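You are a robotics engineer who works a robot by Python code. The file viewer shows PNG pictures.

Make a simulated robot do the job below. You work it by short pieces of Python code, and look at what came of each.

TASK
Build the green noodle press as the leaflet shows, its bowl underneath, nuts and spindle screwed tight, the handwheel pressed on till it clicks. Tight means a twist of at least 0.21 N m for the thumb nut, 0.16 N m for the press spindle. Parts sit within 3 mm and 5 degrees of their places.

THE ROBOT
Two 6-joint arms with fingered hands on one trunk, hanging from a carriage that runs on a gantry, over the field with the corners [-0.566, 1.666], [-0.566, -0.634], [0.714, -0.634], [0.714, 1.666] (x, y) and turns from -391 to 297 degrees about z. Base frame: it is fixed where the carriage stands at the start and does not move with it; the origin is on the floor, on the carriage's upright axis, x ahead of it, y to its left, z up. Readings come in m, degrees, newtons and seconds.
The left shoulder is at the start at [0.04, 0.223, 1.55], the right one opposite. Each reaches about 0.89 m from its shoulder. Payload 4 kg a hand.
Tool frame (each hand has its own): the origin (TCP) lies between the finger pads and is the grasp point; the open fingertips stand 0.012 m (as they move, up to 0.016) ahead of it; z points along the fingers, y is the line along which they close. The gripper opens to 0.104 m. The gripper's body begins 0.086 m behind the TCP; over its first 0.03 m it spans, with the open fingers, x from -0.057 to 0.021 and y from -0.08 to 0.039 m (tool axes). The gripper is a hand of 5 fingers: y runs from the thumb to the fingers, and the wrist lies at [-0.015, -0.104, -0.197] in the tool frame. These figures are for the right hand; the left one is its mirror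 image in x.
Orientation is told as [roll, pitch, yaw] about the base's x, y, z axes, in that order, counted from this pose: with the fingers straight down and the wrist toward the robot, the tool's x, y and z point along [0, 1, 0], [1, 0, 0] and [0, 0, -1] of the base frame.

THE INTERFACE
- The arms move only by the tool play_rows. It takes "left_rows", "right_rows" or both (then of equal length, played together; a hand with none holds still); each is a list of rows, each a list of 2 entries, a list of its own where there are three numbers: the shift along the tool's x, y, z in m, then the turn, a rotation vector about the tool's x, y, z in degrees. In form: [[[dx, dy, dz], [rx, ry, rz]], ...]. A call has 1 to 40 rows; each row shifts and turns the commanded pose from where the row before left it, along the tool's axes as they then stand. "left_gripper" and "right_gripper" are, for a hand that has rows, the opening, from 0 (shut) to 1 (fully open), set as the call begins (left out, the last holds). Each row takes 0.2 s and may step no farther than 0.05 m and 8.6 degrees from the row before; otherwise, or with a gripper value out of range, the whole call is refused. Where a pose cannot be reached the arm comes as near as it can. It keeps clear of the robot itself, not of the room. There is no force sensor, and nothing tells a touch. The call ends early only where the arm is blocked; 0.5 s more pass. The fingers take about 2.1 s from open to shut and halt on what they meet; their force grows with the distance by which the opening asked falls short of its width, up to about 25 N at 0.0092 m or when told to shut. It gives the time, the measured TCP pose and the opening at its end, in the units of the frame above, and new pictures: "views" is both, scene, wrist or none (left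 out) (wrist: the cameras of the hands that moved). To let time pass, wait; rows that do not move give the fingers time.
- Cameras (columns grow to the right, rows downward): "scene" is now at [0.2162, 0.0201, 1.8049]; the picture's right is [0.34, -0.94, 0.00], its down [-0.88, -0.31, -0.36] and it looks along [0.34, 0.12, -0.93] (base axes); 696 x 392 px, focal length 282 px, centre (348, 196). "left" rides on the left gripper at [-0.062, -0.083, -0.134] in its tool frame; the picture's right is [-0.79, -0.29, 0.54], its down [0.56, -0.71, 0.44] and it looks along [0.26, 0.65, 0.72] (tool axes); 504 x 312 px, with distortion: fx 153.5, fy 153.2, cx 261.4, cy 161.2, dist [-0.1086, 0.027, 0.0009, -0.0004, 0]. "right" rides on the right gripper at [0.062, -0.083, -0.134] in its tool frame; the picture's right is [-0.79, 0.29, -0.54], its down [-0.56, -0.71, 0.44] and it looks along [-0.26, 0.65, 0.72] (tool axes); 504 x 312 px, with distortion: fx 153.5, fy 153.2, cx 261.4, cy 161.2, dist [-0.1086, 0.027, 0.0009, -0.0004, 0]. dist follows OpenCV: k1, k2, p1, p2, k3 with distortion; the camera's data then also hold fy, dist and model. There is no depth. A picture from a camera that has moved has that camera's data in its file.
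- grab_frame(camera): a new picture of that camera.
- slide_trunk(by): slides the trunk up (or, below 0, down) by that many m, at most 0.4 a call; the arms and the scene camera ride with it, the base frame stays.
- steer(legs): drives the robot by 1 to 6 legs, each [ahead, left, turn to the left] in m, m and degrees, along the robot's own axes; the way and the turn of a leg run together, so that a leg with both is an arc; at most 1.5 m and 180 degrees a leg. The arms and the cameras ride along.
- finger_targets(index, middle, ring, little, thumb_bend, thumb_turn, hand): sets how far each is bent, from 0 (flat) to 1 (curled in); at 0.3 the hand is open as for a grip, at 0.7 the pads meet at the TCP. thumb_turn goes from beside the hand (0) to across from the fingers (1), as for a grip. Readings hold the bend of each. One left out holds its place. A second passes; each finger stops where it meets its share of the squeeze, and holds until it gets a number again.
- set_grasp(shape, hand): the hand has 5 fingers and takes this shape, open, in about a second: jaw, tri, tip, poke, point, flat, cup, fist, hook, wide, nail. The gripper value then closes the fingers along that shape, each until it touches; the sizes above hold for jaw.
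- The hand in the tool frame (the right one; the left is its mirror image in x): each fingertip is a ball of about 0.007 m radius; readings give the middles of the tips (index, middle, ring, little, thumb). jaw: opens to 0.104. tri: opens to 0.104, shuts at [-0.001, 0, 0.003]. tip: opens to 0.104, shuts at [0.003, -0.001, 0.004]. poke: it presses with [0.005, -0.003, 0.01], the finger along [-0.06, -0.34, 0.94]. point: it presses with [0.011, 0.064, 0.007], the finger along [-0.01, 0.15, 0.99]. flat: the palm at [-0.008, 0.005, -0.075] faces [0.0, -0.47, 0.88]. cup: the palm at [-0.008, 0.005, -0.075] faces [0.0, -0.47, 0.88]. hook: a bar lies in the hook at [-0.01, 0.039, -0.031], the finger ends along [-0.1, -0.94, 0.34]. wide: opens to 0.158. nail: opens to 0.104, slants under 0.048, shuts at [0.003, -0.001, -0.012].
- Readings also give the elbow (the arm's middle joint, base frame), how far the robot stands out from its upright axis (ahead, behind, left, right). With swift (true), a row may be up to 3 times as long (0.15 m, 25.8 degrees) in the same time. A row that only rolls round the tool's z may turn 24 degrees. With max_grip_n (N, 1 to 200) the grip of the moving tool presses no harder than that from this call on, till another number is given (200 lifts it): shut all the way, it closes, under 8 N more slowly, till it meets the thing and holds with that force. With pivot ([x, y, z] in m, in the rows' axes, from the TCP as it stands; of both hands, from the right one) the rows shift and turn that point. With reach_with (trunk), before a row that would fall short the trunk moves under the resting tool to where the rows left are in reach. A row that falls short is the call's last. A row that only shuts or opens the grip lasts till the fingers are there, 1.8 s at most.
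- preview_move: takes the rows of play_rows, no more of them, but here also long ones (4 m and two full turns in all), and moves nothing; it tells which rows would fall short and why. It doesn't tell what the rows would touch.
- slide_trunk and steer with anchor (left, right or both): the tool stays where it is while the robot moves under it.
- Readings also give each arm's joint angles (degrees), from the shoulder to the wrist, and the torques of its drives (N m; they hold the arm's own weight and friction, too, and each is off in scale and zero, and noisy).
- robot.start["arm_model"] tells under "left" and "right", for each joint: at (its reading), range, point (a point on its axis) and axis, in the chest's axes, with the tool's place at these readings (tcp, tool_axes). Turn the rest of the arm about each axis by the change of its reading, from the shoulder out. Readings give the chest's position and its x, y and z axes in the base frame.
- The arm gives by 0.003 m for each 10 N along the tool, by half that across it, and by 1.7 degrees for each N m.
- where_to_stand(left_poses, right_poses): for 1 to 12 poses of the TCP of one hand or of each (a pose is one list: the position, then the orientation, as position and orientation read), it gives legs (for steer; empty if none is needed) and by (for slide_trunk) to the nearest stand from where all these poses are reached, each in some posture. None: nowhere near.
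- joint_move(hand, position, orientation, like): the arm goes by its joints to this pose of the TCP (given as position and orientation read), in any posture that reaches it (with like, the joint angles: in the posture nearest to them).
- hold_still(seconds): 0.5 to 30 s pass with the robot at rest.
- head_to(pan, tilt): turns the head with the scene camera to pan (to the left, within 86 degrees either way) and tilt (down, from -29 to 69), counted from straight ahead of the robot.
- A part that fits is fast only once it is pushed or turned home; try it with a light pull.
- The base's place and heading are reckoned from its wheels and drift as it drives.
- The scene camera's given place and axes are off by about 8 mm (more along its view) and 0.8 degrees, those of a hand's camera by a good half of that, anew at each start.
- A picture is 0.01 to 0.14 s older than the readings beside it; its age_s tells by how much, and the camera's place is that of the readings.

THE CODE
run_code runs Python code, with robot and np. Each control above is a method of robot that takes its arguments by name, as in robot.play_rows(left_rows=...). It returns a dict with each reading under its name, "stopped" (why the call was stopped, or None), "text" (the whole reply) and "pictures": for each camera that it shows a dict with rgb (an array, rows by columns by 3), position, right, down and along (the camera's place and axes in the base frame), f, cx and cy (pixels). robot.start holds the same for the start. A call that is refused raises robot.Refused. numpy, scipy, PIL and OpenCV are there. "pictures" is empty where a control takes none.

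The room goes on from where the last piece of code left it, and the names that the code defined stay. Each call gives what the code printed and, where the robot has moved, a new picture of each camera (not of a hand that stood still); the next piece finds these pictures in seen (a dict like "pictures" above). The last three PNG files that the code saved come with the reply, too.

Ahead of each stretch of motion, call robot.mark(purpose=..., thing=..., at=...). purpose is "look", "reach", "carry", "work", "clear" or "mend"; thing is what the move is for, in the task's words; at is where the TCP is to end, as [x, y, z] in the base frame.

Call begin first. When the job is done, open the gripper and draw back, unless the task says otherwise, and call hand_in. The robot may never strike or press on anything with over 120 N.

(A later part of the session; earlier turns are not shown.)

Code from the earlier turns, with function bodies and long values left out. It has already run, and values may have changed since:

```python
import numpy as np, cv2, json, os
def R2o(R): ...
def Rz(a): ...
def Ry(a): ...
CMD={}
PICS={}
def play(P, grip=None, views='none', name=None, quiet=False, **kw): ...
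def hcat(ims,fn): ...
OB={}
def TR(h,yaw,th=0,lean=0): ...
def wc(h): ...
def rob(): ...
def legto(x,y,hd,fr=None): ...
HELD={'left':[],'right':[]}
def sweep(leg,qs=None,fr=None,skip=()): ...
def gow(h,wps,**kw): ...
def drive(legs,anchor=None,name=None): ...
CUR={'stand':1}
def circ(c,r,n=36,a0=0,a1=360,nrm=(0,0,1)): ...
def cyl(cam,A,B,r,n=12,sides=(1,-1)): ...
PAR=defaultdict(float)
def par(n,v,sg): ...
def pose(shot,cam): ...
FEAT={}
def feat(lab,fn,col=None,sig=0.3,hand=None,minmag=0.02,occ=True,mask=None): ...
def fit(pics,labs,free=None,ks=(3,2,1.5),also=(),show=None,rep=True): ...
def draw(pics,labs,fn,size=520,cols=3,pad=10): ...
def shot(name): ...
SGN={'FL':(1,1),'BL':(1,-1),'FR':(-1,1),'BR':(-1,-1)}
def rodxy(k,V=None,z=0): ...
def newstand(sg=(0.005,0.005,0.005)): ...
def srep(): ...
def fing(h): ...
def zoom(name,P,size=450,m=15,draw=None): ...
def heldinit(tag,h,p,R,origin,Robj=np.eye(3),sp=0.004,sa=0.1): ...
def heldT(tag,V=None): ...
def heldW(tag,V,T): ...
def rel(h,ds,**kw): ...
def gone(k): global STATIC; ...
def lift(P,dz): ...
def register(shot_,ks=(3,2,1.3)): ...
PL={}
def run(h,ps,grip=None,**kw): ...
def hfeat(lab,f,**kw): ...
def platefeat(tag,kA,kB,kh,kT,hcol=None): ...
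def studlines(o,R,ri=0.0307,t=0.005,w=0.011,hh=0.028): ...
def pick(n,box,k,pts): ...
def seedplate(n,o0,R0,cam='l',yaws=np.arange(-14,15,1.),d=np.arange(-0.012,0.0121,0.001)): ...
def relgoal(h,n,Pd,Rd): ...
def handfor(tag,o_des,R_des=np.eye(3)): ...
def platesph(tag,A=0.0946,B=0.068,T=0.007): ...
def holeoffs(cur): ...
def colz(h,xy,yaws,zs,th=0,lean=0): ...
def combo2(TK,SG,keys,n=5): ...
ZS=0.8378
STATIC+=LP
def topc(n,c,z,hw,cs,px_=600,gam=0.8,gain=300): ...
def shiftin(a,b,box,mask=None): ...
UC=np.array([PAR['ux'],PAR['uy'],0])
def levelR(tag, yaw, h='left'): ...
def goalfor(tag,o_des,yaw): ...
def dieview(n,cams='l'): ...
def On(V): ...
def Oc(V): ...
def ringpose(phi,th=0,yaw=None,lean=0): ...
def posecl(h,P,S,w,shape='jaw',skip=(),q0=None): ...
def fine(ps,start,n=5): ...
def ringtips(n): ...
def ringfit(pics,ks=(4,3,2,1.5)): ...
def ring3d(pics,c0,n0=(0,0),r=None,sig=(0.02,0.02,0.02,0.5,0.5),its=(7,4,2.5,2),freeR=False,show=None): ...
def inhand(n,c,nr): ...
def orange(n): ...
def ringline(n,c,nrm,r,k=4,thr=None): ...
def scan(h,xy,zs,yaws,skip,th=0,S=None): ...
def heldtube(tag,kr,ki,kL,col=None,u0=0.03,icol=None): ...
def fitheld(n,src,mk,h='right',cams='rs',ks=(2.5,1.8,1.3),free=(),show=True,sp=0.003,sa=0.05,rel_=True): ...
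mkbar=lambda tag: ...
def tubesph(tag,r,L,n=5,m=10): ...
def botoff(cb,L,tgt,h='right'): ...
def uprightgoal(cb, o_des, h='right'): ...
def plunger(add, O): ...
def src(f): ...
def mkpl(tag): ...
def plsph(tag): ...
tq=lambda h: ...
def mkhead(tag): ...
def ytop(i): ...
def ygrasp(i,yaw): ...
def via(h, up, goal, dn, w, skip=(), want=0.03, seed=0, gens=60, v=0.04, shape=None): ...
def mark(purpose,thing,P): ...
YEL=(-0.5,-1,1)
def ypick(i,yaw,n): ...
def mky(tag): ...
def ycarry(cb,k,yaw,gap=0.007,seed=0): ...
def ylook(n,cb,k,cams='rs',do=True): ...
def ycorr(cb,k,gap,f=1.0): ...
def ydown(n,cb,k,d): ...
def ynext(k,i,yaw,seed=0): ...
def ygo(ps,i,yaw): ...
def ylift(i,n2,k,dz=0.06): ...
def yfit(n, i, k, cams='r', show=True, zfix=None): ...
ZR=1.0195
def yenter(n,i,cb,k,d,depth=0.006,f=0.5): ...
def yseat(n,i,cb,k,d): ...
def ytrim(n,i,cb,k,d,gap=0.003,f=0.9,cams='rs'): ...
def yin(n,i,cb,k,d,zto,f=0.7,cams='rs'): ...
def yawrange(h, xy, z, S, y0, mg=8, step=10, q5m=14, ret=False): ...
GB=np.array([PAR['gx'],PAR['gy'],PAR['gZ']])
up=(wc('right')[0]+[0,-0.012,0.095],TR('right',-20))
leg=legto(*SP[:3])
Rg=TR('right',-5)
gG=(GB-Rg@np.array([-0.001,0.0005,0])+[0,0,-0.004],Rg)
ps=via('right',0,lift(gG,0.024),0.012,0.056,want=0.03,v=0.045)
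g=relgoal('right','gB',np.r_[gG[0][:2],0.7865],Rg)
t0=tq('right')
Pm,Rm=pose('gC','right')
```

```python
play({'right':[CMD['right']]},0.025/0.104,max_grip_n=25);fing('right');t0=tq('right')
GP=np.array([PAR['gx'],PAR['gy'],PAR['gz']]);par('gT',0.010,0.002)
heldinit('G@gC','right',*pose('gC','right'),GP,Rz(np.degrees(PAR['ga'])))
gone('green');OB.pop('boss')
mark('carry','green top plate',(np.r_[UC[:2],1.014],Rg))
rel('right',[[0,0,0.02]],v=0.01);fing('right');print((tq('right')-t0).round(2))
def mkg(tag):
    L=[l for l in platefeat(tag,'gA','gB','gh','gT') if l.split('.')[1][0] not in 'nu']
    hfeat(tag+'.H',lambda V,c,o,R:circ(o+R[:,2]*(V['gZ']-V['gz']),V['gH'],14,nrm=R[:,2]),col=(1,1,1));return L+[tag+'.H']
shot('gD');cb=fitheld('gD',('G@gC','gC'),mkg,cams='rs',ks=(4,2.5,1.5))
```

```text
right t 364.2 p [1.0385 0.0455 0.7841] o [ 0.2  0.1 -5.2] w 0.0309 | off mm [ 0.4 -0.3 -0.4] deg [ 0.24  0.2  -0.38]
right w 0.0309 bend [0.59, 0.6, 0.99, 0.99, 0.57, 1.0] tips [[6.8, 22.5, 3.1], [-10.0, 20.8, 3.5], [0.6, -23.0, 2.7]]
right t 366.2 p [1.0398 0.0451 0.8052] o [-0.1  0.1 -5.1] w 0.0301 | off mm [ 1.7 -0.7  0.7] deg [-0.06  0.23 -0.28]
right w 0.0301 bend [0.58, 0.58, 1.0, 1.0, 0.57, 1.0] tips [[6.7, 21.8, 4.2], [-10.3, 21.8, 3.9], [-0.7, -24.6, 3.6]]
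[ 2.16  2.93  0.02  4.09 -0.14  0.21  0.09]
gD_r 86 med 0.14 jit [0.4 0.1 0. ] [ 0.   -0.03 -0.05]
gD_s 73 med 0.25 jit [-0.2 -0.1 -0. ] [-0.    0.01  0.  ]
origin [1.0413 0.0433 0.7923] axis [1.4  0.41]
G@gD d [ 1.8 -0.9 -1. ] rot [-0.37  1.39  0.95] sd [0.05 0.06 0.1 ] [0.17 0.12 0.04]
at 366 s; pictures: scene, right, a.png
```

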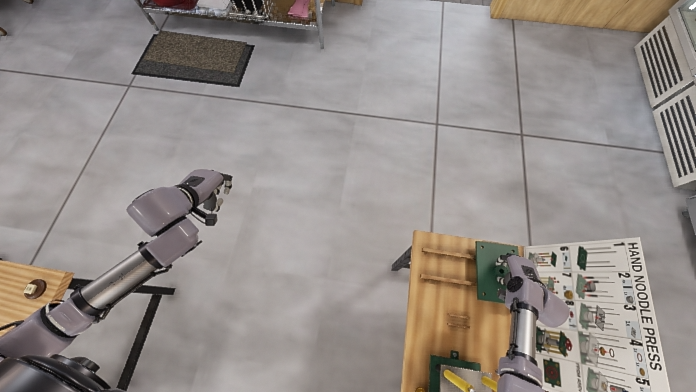

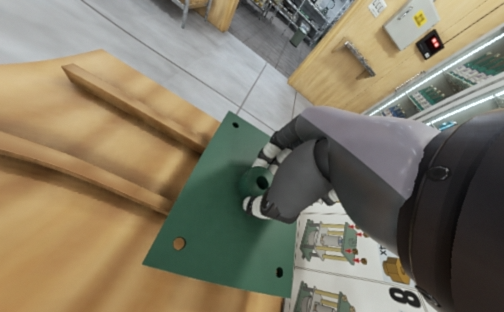

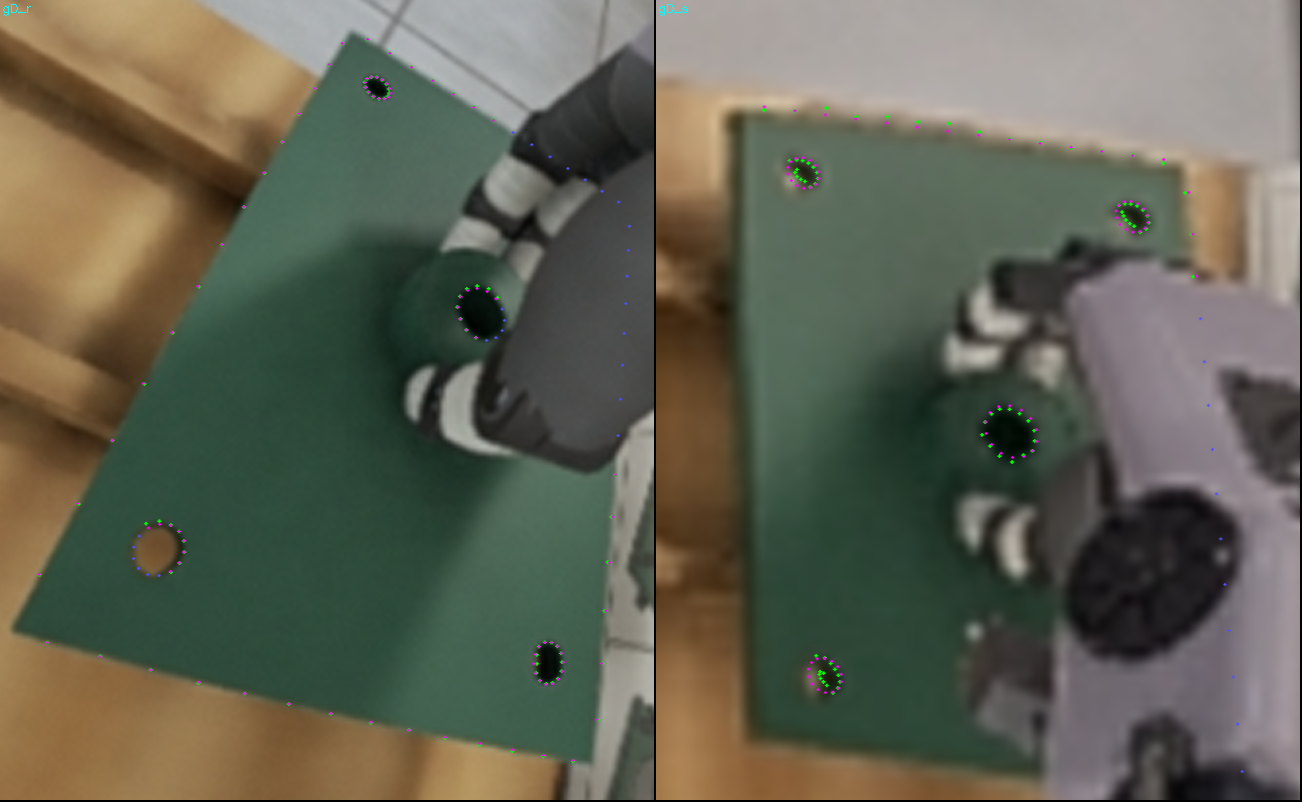

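```python
HELD['right']=platesph(cb[0],T=0.01)+[(heldT(cb[0])[0]+heldT(cb[0])[1]@np.array([u,v,-0.006]),0.004) for u in np.linspace(-0.08,0.08,9) for v in np.linspace(-0.05,0.05,6)]
SA=np.array([0.325,0.59,rob()[2],rob()[3]]);dS=rob()[:2]-SA[:2]
g=handfor(cb[0],np.r_[UC[:2]+dS,ZR+0.032+0.010],np.eye(3));print(g[0],R2o(g[1]))
ps=via('right',0.02,g,0,0.03,want=0.03,v=0.04)
leg=legto(*SA[:3]);print(leg);sweep(leg,{'right':PL['right']['q']})
for p,R in ps: print(p.round(3),R2o(R).round(0))
```

```text
[0.9818 0.1045 1.0746] [ 0.4626 -1.2668 -6.0691]
right plan rows 8 len 0.26 (direct 0.26) minclear 0.044 lack -0.014 margin 16 q5 -37 q [-16.  33. 128.  23. -70.  16.]
right rows 30 err 0.0000 margin 16 jump 4 q5 -34 [-16.  33. 128.  23. -70.  16.] [(0.0292, 'battens', 'held'), (0.0408, 'table', 'held'), (0.0431, 'leaf', 'held')]
[-0.3301718533054232, -0.0010184718268583552, 0.0]
sweep left [(0.6242, 'table', 't0'), (0.6245, 'rodFL', 'cam'), (0.6257, 'YSFL', 'cam')]
sweep right [(0.0328, 'rodBL', 'held'), (0.0328, 'rodBR', 'held'), (0.0328, 'rodFL', 'held')]
[1.038 0.045 0.811] [-0. -0. -5.]
[1.038 0.045 0.824] [-0. -0. -5.]
[1.034 0.049 0.843] [ 0. -0. -5.]
[1.026 0.058 0.879] [ 0. -0. -5.]
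[1.018 0.066 0.915] [ 0. -1. -5.]
[1.009 0.075 0.951] [ 1. -1. -5.]
[1.001 0.084 0.987] [ 1. -1. -5.]
[0.993 0.093 1.024] [ 1. -1. -6.]
[0.985 0.101 1.06 ] [ 1. -1. -6.]
[0.982 0.105 1.075] [ 0. -1. -6.]
at 366 s; pictures: none, as the robot has not moved
```

```python
r=run('right',ps);fing('right')
shot('gE');cb=fitheld('gE',cb,mkg,cams='r',ks=(4,2.5,1.5),show=False)
o_,R_=heldW(cb[0],PAR,pose('gE','right'));assert o_[2]>ZR+0.035 and np.abs(R_[:2,2]).max()<0.07
r=drive([leg]);newstand();shot('gF')
for k in SGN:
    feat('YS%s.c'%k,lambda V,c,k=k:cyl(c,rodxy(k,V,z=ZS+0.005),rodxy(k,V,z=ZS+0.15),V['Yr'],10),col=YEL,sig=0.45)
STATIC=[l for l in STATIC if not l.startswith('rod')]+['YS%s.c'%k for k in SGN]
print(STATIC)
```

```text
right t 368.6 p [0.9843 0.107  1.0748] o [ 0.5 -1.2 -6.2] w 0.0301 | off mm [2.9 2.  0.2] deg [ 0.04  0.06 -0.18]
right w 0.0301 bend [0.58, 0.58, 1.0, 1.0, 0.57, 1.0] tips [[6.7, 21.8, 4.2], [-10.3, 21.8, 3.9], [-0.7, -24.6, 3.6]]
gE_r 70 med 0.20 jit [-0. -0.  0.] [ 0. -0. -0.]
origin [0.9852 0.1044 1.0612] axis [-0.15 -1.02]
G@gE d [-0.  -0.3 -1.1] rot [ 1.06 -0.23  0.64] sd [0.05 0.11 0.13] [0.21 0.18 0.06]
left t 371.1 p [0.7494 0.9388 1.0402] o [ 2.7  0.1 -1.4] w 0.0148 | off mm [0. 0. 0.] deg [0. 0. 0.]
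right t 371.1 p [0.6559 0.1685 1.0754] o [ 0.5 -1.1 -6.1] w 0.03 | off mm [0. 0. 0.] deg [0. 0. 0.]
robot [0.3205, 0.591, -11.0] stand 12 []
['base.L', 'base.R', 'base.F', 'base.B', 'N1.h', 'N2.h', 'N3.h', 'N4.h', 'block.h', 'splate.L', 'splate.R', 'splate.F', 'splate.B', 'splate.H', 'YSFL.c', 'YSBL.c', 'YSFR.c', 'YSBR.c']
at 371 s; pictures: scene, right, left
```

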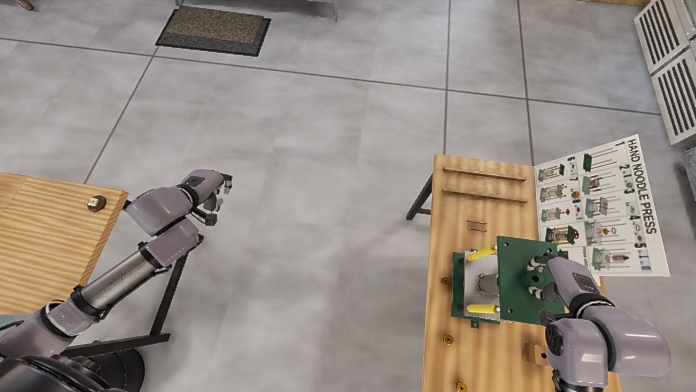

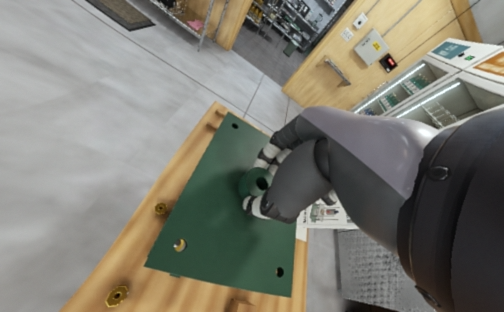

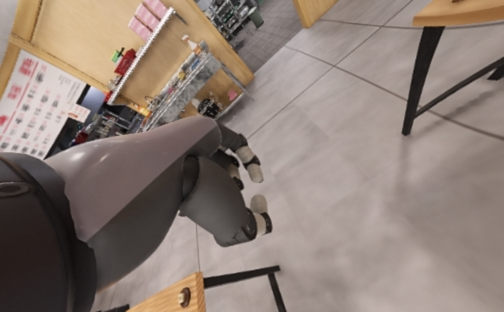

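```python
def glook(n,cb,do=True,stand=False):
    if do: shot(n)
    o_,R_=heldW(cb[0],PAR,pose(n,'right'))
    for c_ in 'rs': PICS[n+'_'+c_]['obs']=dict(OB,gheld=('b',o_-[0,0,0.005],[0.097,0.071,0.008]))
    fr=['s:%d:%d'%(CUR['stand'],i) for i in range(3)] if stand else ()
    cb=fitheld(n,cb,mkg,cams='rs',ks=(3.5,2.2,1.4),show=False,free=fr)
    draw([n+'_r',n+'_s'],[l for l in FEAT if l.startswith(cb[0]+'.')]+STATIC,'a.png',size=900)
    o_,R_=heldW(cb[0],PAR,pose(n,'right'));D=[]
    for k,(su,sv) in SGN.items():
        X=o_+R_@np.array([su*PAR['dx'],sv*PAR['dy'],-PAR['gT']]);D.append(X-rodxy(k,z=ZR));print(k,(D[-1]*1000).round(1),end='  ')
    print('yaw %.2f'%np.degrees(np.arctan2(R_[1,0],R_[0,0])));return cb,np.array(D)
cb,D=glook('gF',cb,False,True);srep()
```

```text
gF_r 100 med 0.15 jit [-0.3  0.2 -0.2] [-0.03  0.02 -0.  ]
gF_s 132 med 0.13 jit [ 0.1 -0.1 -0.2] [0.   0.01 0.  ]
origin [0.656  0.1658 1.0611] axis [0.29 0.22]
G@gF d [-0.2 -0.2 -0. ] rot [-1.32  0.31 -0.1 ] sd [0.05 0.06 0.1 ] [0.15 0.12 0.05]
FL [-3.3  1.3 31. ]  BL [-2.4  1.3 31.4]  FR [-3.3  0.  31.8]  BR [-2.4  0.  32.2]  yaw 0.47
stand 12 [-0.1 -0.7] -0.032
at 371 s; pictures: a.png
```

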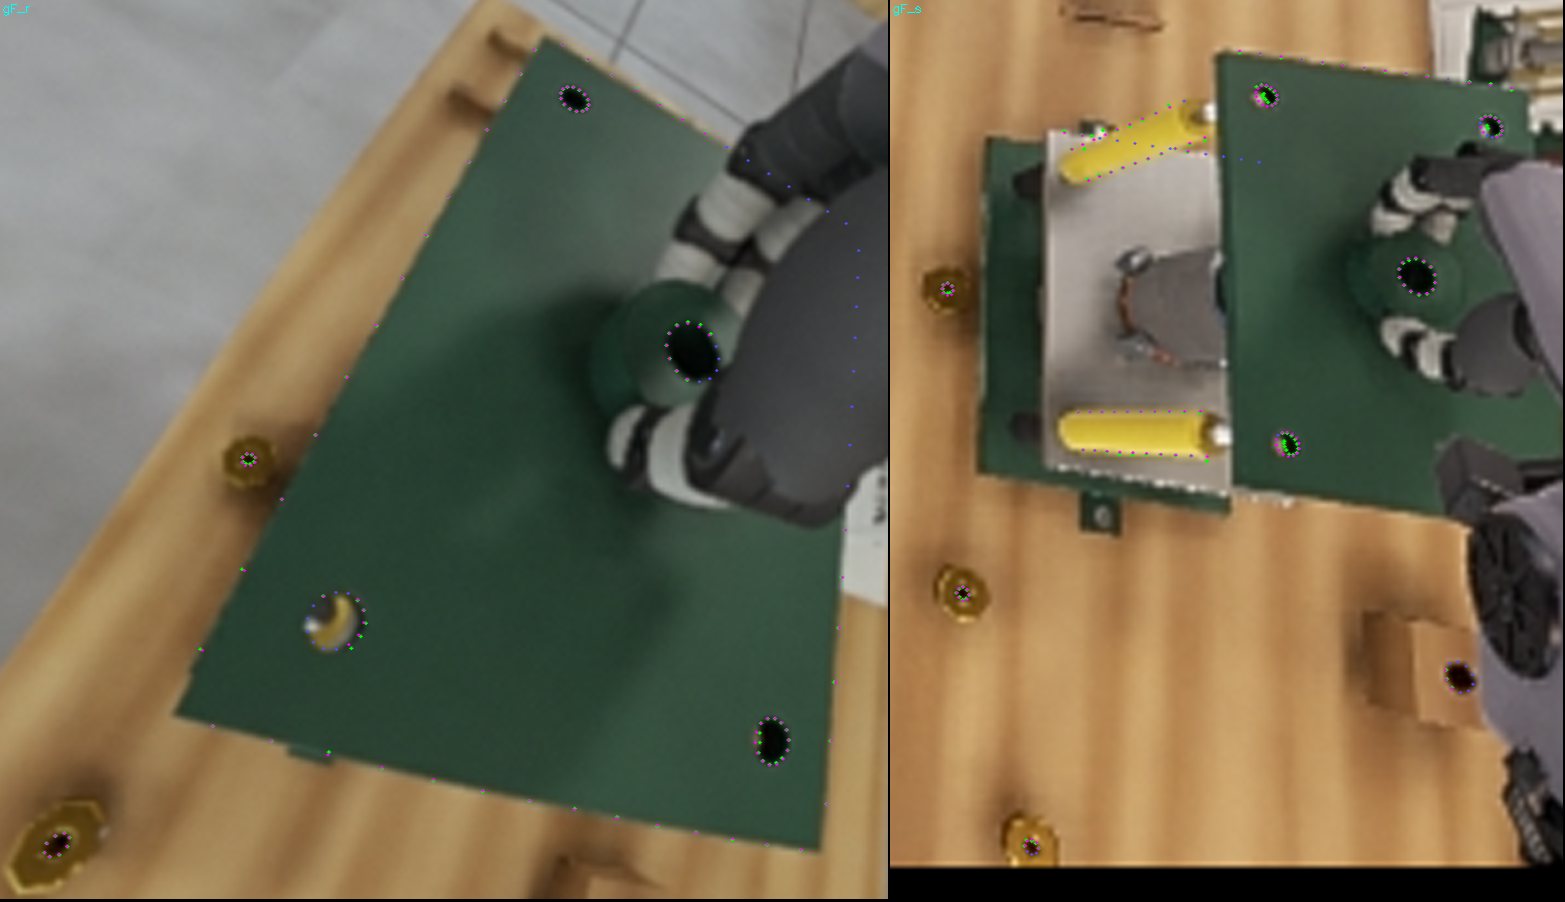

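```python
CC=np.mean([rodxy(k) for k in SGN],axis=0);RC=Rz(np.degrees(PAR['ca']));print(CC,PAR['ca'])
def ggoal(cb,gap,dxy=(0,0)):
    return relgoal('right',cb[1],*handfor(cb[0],np.r_[CC[:2]+dxy,ZR+gap+PAR['gT']],RC))
g=ggoal(cb,0.0045);r=gow('right',[lift(g,0.012),g],v=0.01,w=1.5,blend=0.005)
cb,D=glook('gG',cb);print(tq('right'))
def gholes(n):
    dr=lambda k:[(circ(rodxy(k,z=ZR),0.003,10)[0],(255,0,255))]
    ims=[zoom(n+'_'+c_,np.array([rodxy(k,z=ZR+0.015),rodxy(k,z=ZR-0.01)]),draw=dr(k),m=9) for c_,k in(('r','FR'),('r','BR'),('r','FL'),('s','FR'),('s','FL'))]
    hcat([cv2.resize(z_,None,fx=370/max(z_.shape),fy=370/max(z_.shape)) for z_ in ims],'b.png')
gholes('gG')
```

```text
[0.6588 0.1651 0.    ] -0.0006067751948505428
right t 372.4 p [0.6574 0.167  1.0475] o [ 0.7 -1.5 -6.6] w 0.03 | off mm [-1.3 -0.7 -0.8] deg [-0.06 -0.13  0.01]
gG_r 105 med 0.14 jit [0.  0.7 0.5] [-0.01  0.04 -0.05]
gG_s 123 med 0.19 jit [ 0.1 -0.1 -0.1] [-0. -0.  0.]
origin [0.6575 0.1645 1.0339] axis [-1.23  0.27]
G@gG d [-0.3  0.1 -0.4] rot [-0.17 -1.03 -0.43] sd [0.05 0.06 0.1 ] [0.15 0.11 0.04]
FL [-0.7 -1.2  5.8]  BL [-1.5 -1.2  6.3]  FR [-0.7 -0.1  2.6]  BR [-1.4 -0.   3. ]  yaw -0.46
[ 9.81 11.55 -0.03 13.28 -1.76  1.27  0.09]
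at 372 s; pictures: scene, right, a.png, b.png
```

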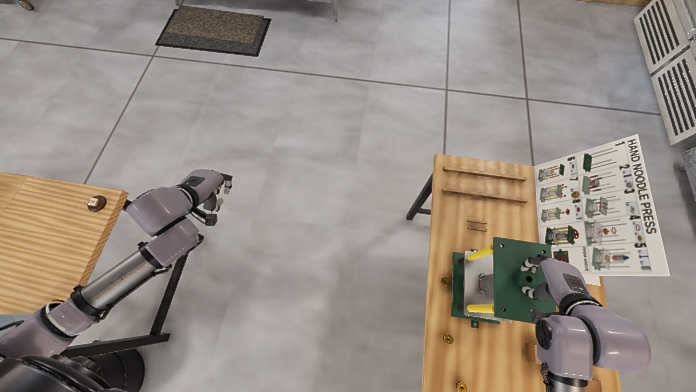

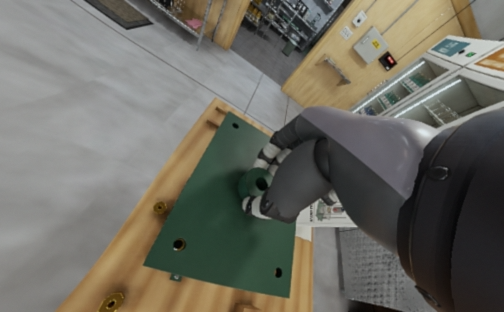

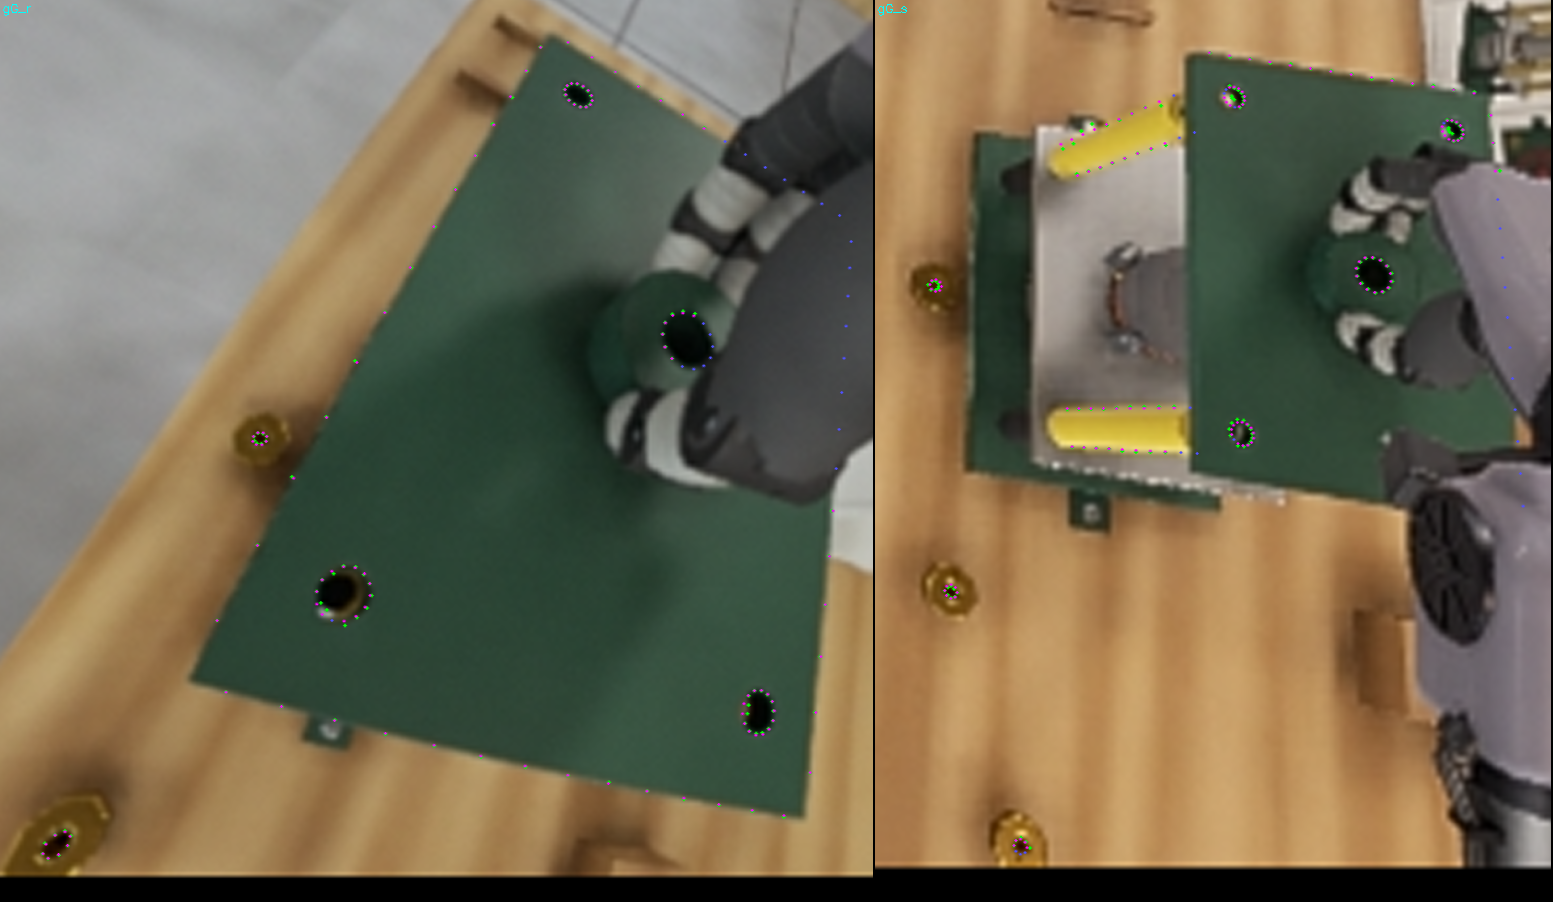

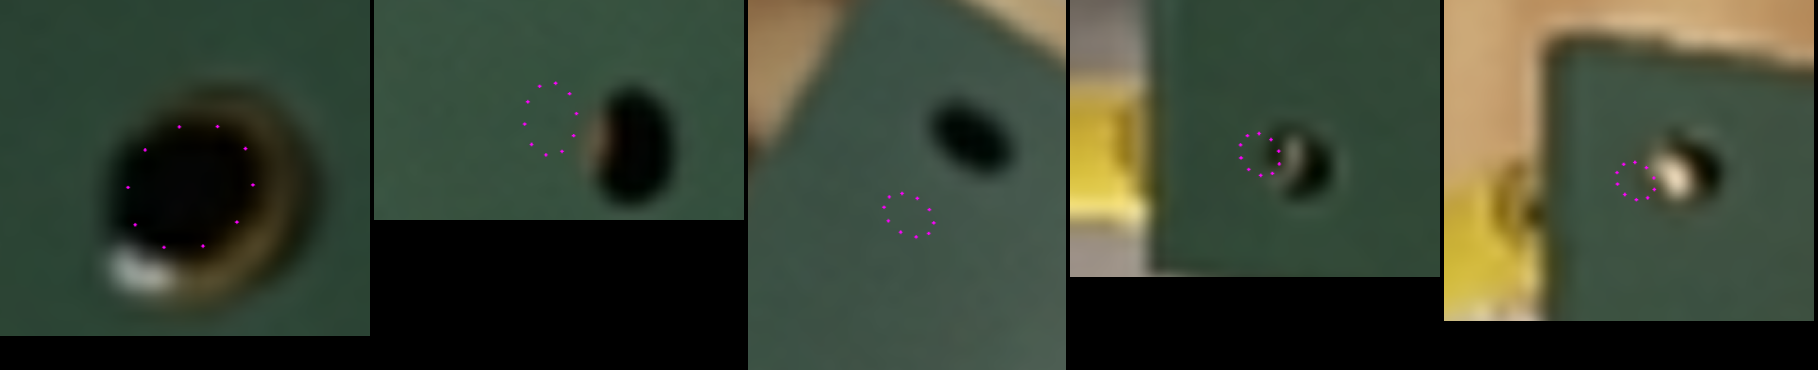

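```python
g=ggoal(cb,0.003,(-0.0002,0));r=gow('right',[g],v=0.003,w=0.7)
cb,D=glook('gH',cb);print(tq('right'));gholes('gH')
```

```text
right t 373.5 p [0.6585 0.1686 1.0461] o [ 1.  -0.3 -6.2] w 0.0301 | off mm [-1.5  0.4 -0.8] deg [ 0.11 -0.2  -0.01]
gH_r 105 med 0.14 jit [0.2 0.4 0.3] [-0.02  0.06 -0.03]
gH_s 121 med 0.17 jit [-0.  -0.2  0. ] [-0.01 -0.01 -0.01]
origin [0.6587 0.1655 1.032 ] axis [-0.18 -0.07]
G@gH d [ 0.  -0.3 -0.3] rot [-0.11 -0.17  0.34] sd [0.05 0.06 0.11] [0.15 0.12 0.04]
FL [-0.4  0.8  2.8]  BL [0.1 0.8 2.7]  FR [-0.4 -0.   2.3]  BR [ 0.1 -0.   2.2]  yaw 0.26
[ 9.99 10.01 -0.19 12.77 -1.68  1.34  0.05]
at 374 s; pictures: scene, a.png, b.png
```

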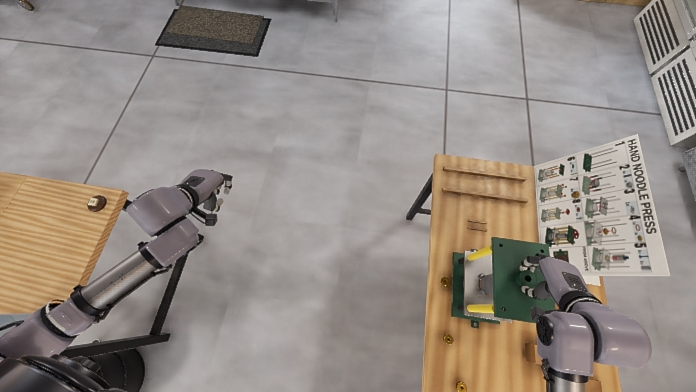

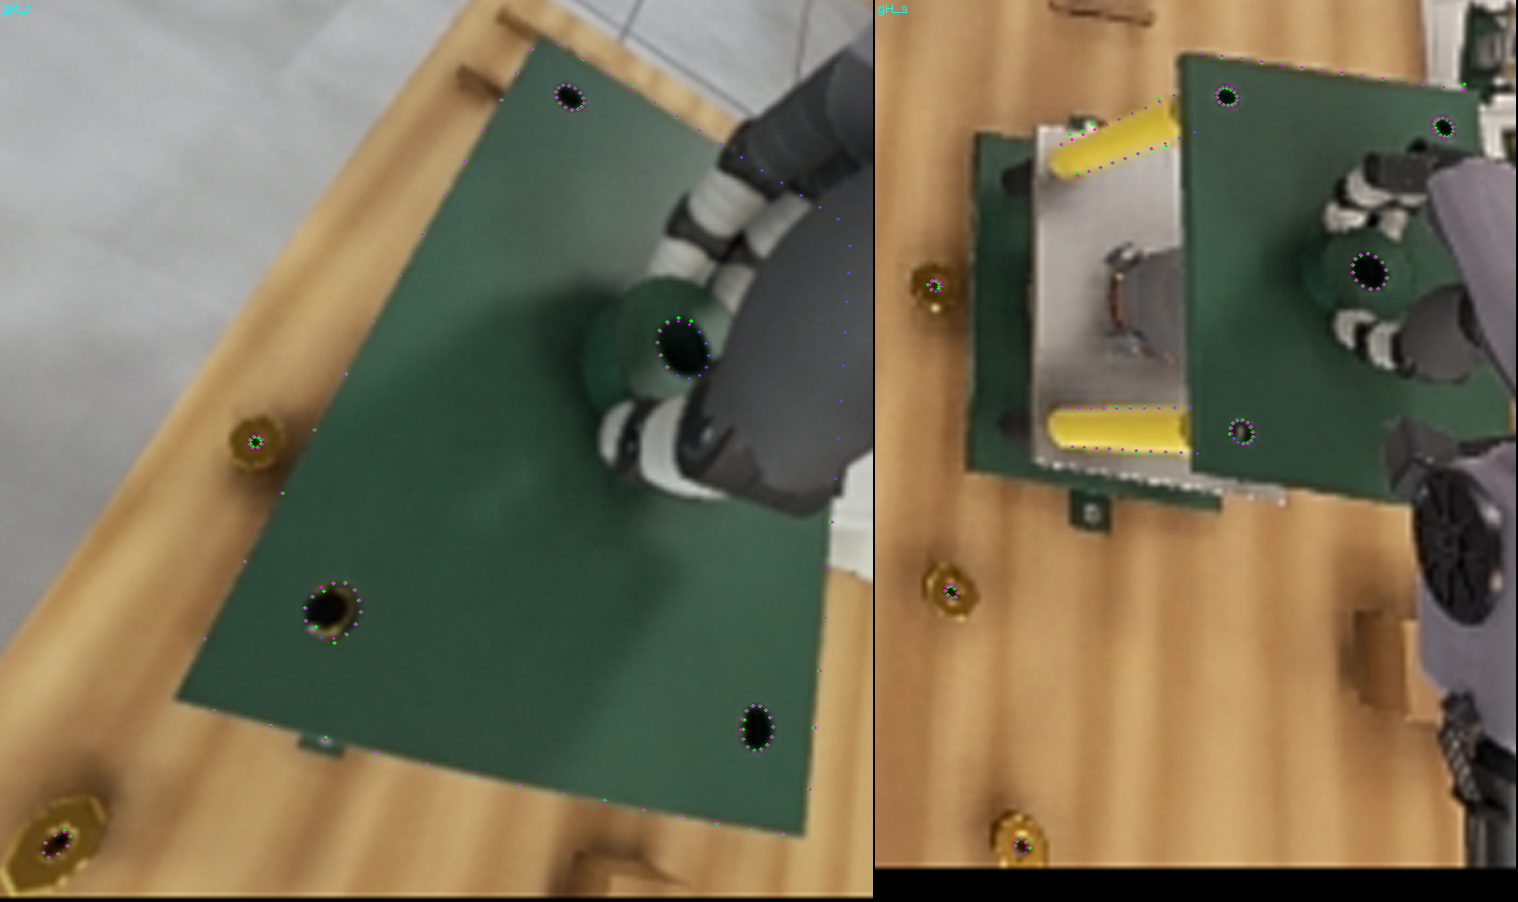

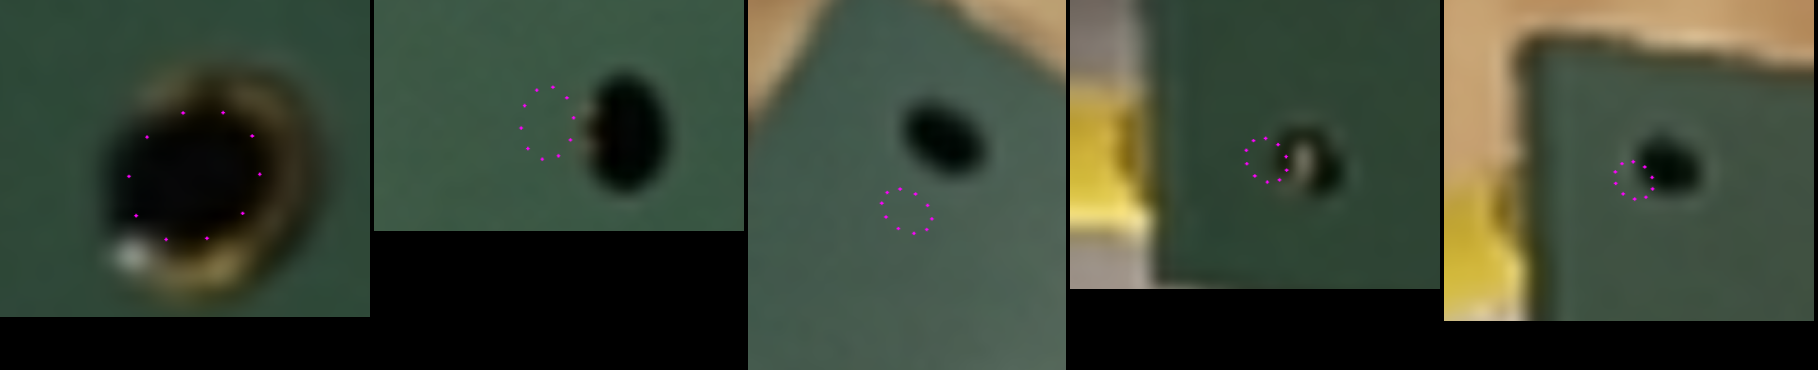

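```python
t0=tq('right');rel('right',[[0,-0.0003,-0.0075]],v=0.0025);print((tq('right')-t0).round(1))
cb,D=glook('gI',cb);gholes('gI')
```

```text
right t 375.0 p [0.659  0.1677 1.0382] o [ 1.  -0.3 -6.3] w 0.0301 | off mm [-1.  -0.2 -1.2] deg [ 0.11 -0.2  -0.11]
[-0.1  0.  -0.1  0.5 -0.1 -0.2  0. ]
gI_r 102 med 0.19 jit [-0.1  0.3 -0.2] [ 0.01  0.06 -0.  ]
gI_s 112 med 0.12 jit [ 0.1 -0.   0.3] [-0.01 -0.    0.  ]
origin [0.6592 0.1644 1.0247] axis [-0.77 -0.1 ]
G@gI d [-0.1  0.1  0.9] rot [-0.05 -0.58  0.03] sd [0.05 0.06 0.12] [0.17 0.13 0.04]
FL [ 0.3 -0.2 -3.7]  BL [ 0.8 -0.2 -3.9]  FR [ 0.3 -1.1 -5.7]  BR [ 0.8 -1.1 -5.9]  yaw 0.28
at 375 s; pictures: scene, right, a.png, b.png
```

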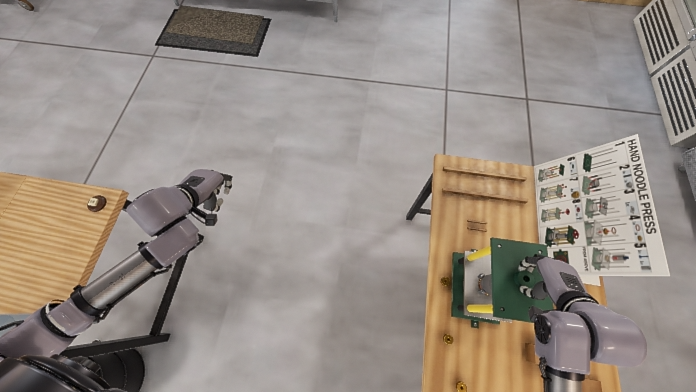

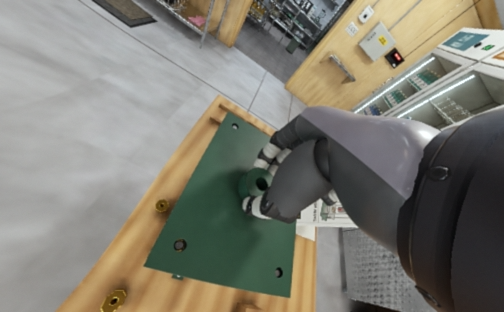

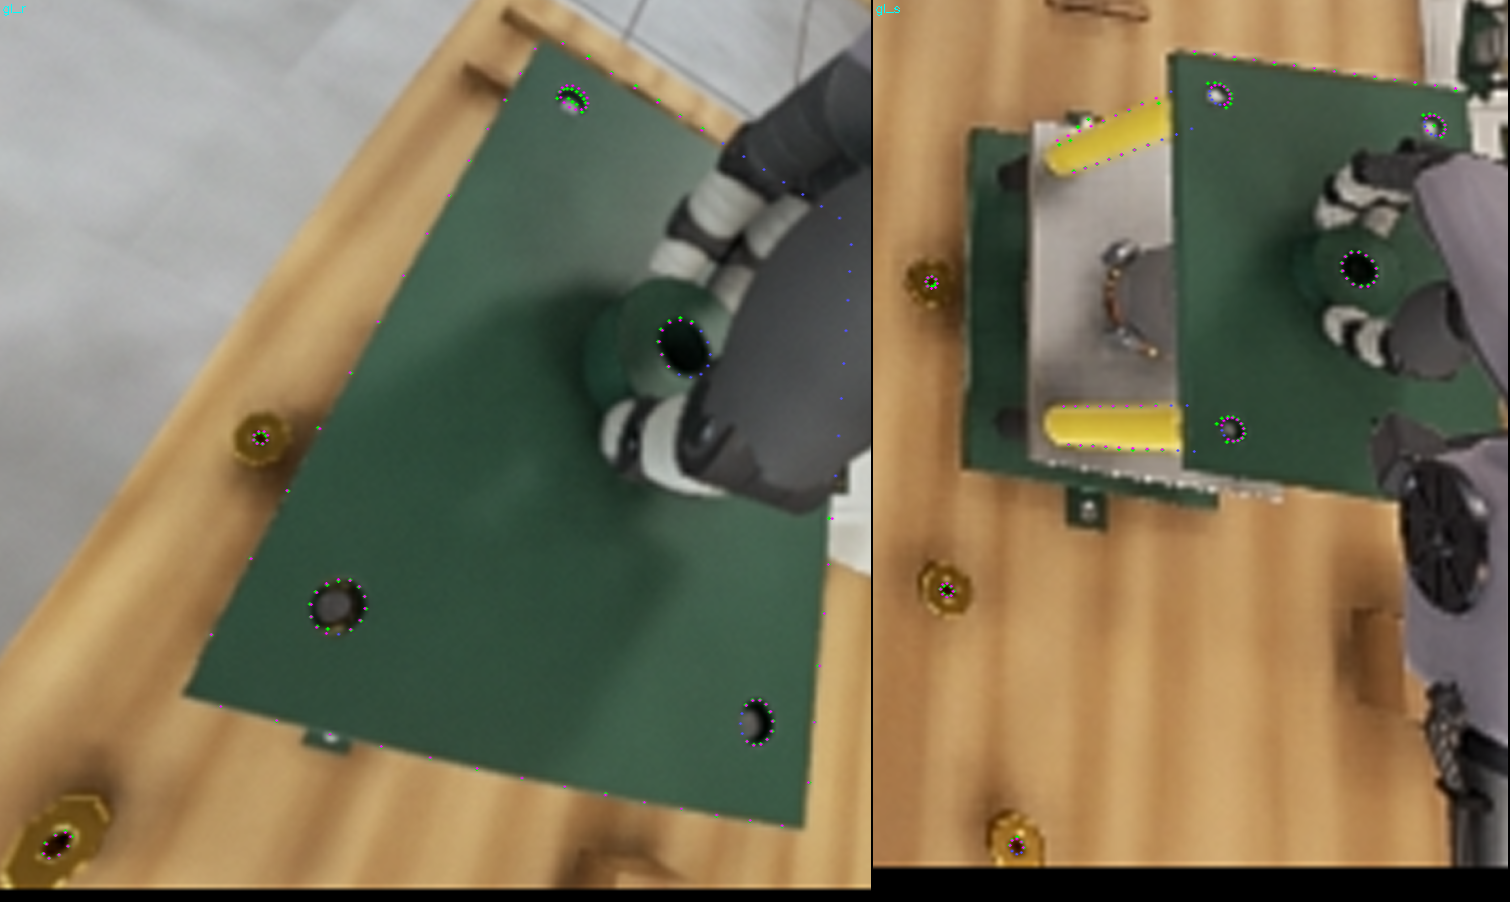

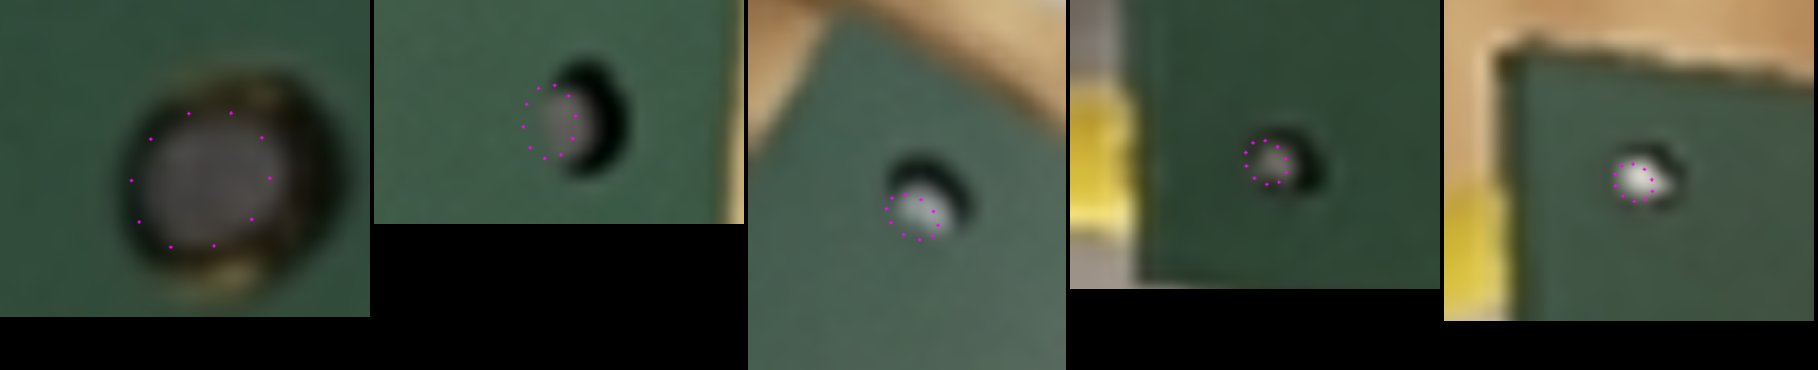

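```python
p0,R0=wc('right');Rn=Rz(-0.2)@Ry(0.4)@R0
t0=tq('right');gow('right',[(p0+[-0.0004,0.0004,-0.004],Rn),(p0+[-0.0004,0.0004,-0.0155],Rn)],v=0.003,blend=0);print((tq('right')-t0).round(1))
cb,D=glook('gJ',cb);gholes('gJ')
```

```text
right t 376.8 p [0.6592 0.1694 1.0224] o [ 1.1  0.1 -6.2] w 0.03 | off mm [-0.4  1.1 -1.5] deg [ 0.25 -0.21  0.19]
[ 1.3  0.5  0.2 -0.1  0.3  0.1 -0. ]
gJ_r 73 med 0.16 jit [-0.5 -0.1  0.8] [-0.01  0.05 -0.01]
gJ_s 87 med 0.15 jit [ 0.  -0.2 -0.2] [-0.01 -0.    0.  ]
origin [0.6578 0.1655 1.0083] axis [-0.95  0.36]
G@gJ d [-0.3 -0.4 -1.6] rot [-0.46 -0.66 -0.39] sd [0.07 0.07 0.15] [0.23 0.17 0.06]
FL [ -0.8   0.2 -20.3]  BL [ -0.9   0.2 -19.6]  FR [ -0.8   0.4 -22.8]  BR [ -0.9   0.4 -22.1]  yaw -0.11
at 377 s; pictures: scene, right, a.png, b.png
```

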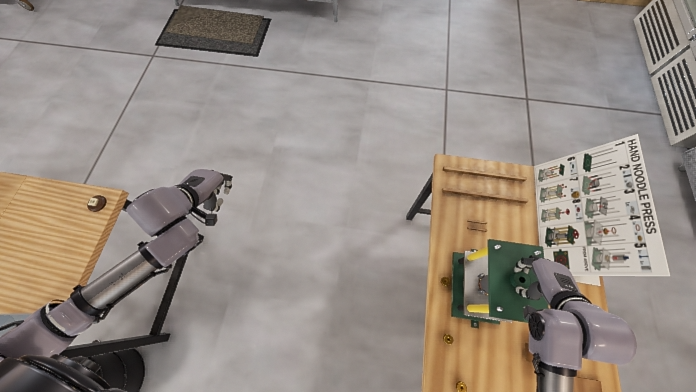

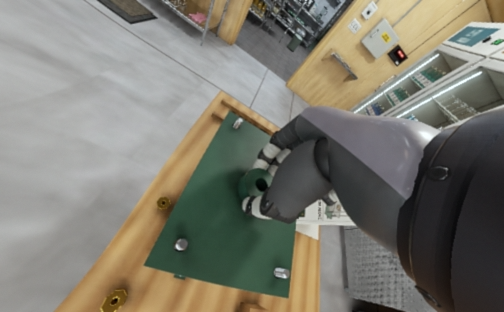

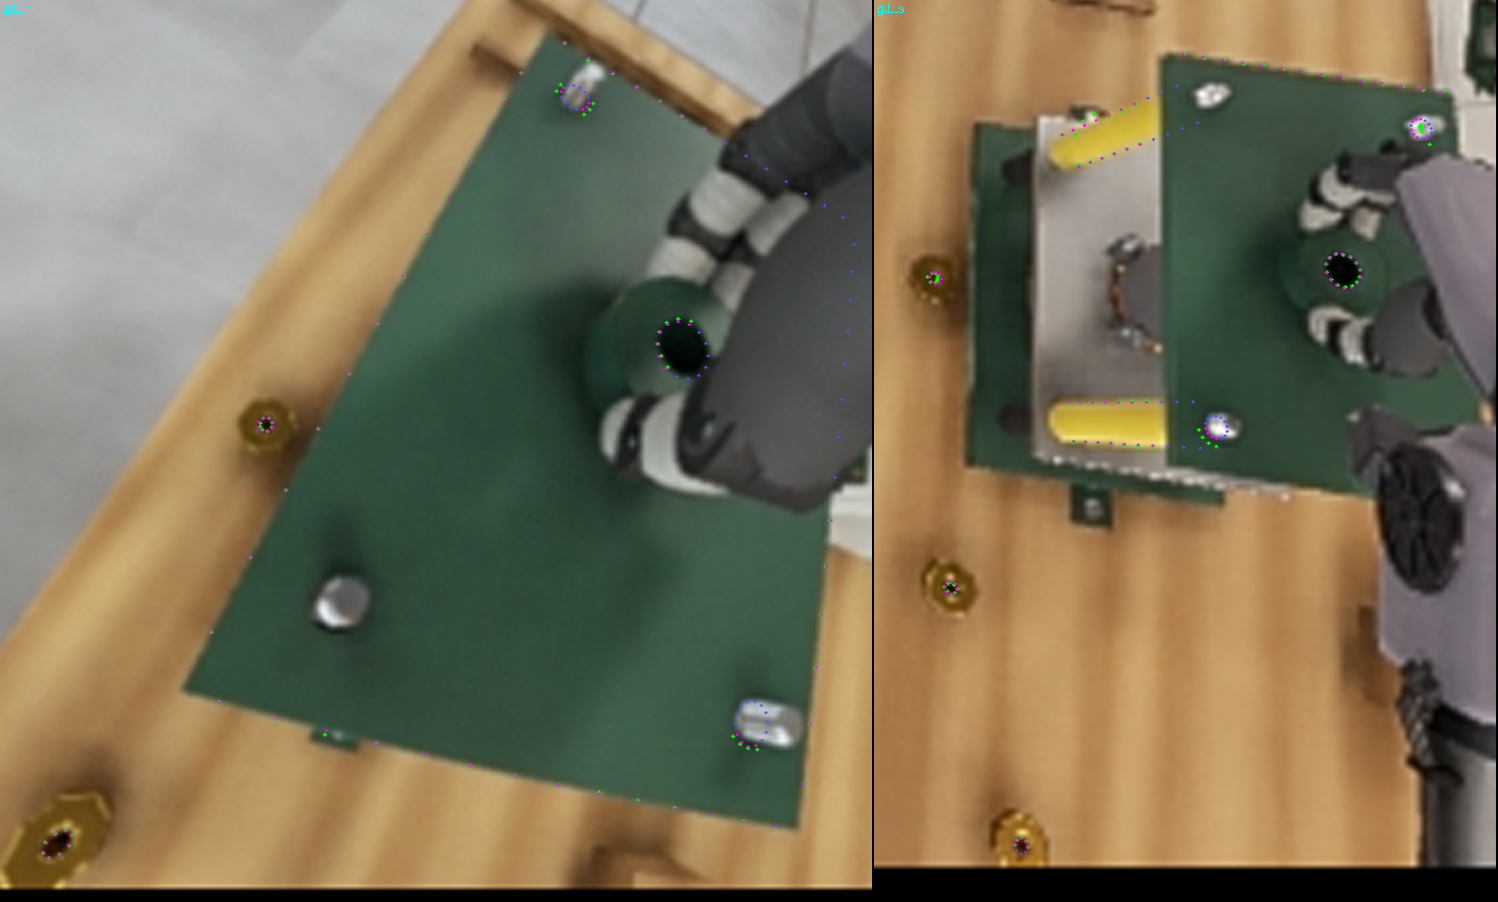

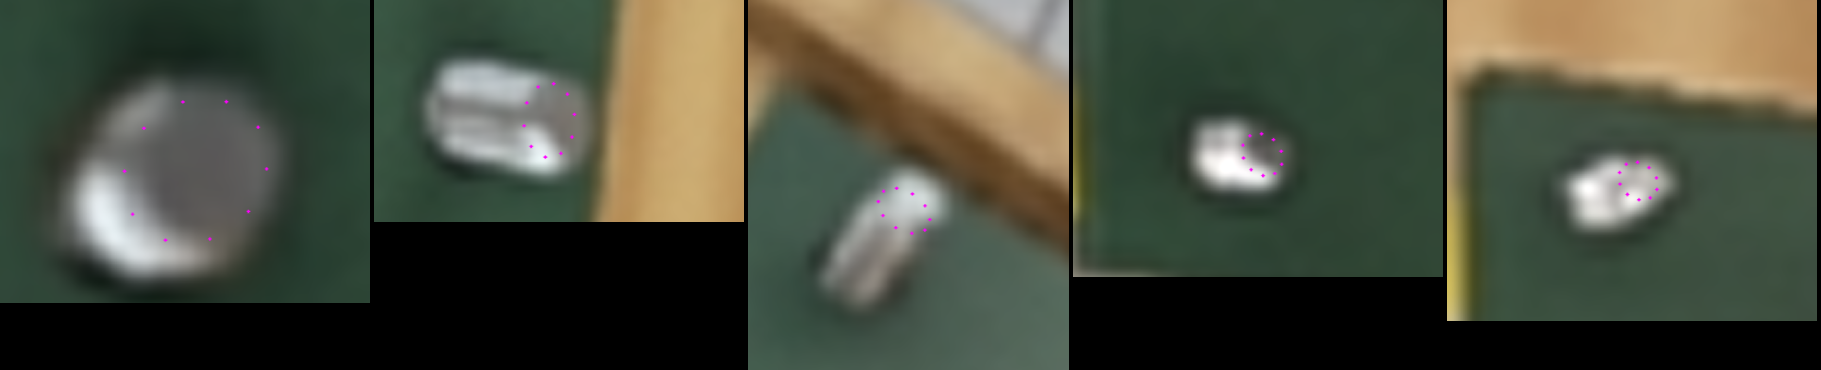

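```python
t0=tq('right');rel('right',[[0.0002,0,-0.007]],v=0.003);print((tq('right')-t0).round(1))
cb,D=glook('gK',cb)
```

```text
right t 378.0 p [0.6601 0.1683 1.0191] o [ 1.   0.1 -6.2] w 0.0301 | off mm [ 0.3 -0.   2.2] deg [ 0.15 -0.2   0.19]
[-3.5 -2.   0.  -3.5  0.2 -0.5 -0. ]
gK_r 73 med 0.17 jit [-0.5 -0.2  0.3] [0.03 0.04 0.06]
gK_s 80 med 0.14 jit [ 0.1 -0.1 -0.1] [-0.01 -0.   -0.  ]
origin [0.659  0.1651 1.005 ] axis [ 0.59 -0.81]
G@gK d [0.3 0.4 1.1] rot [1.17 1.53 0.4 ] sd [0.06 0.07 0.15] [0.21 0.17 0.06]
FL [ -0.4   0.8 -24.5]  BL [  0.5   0.8 -26. ]  FR [ -0.4  -0.6 -23. ]  BR [  0.5  -0.5 -24.4]  yaw 0.47
at 378 s; pictures: scene, right, a.png
```

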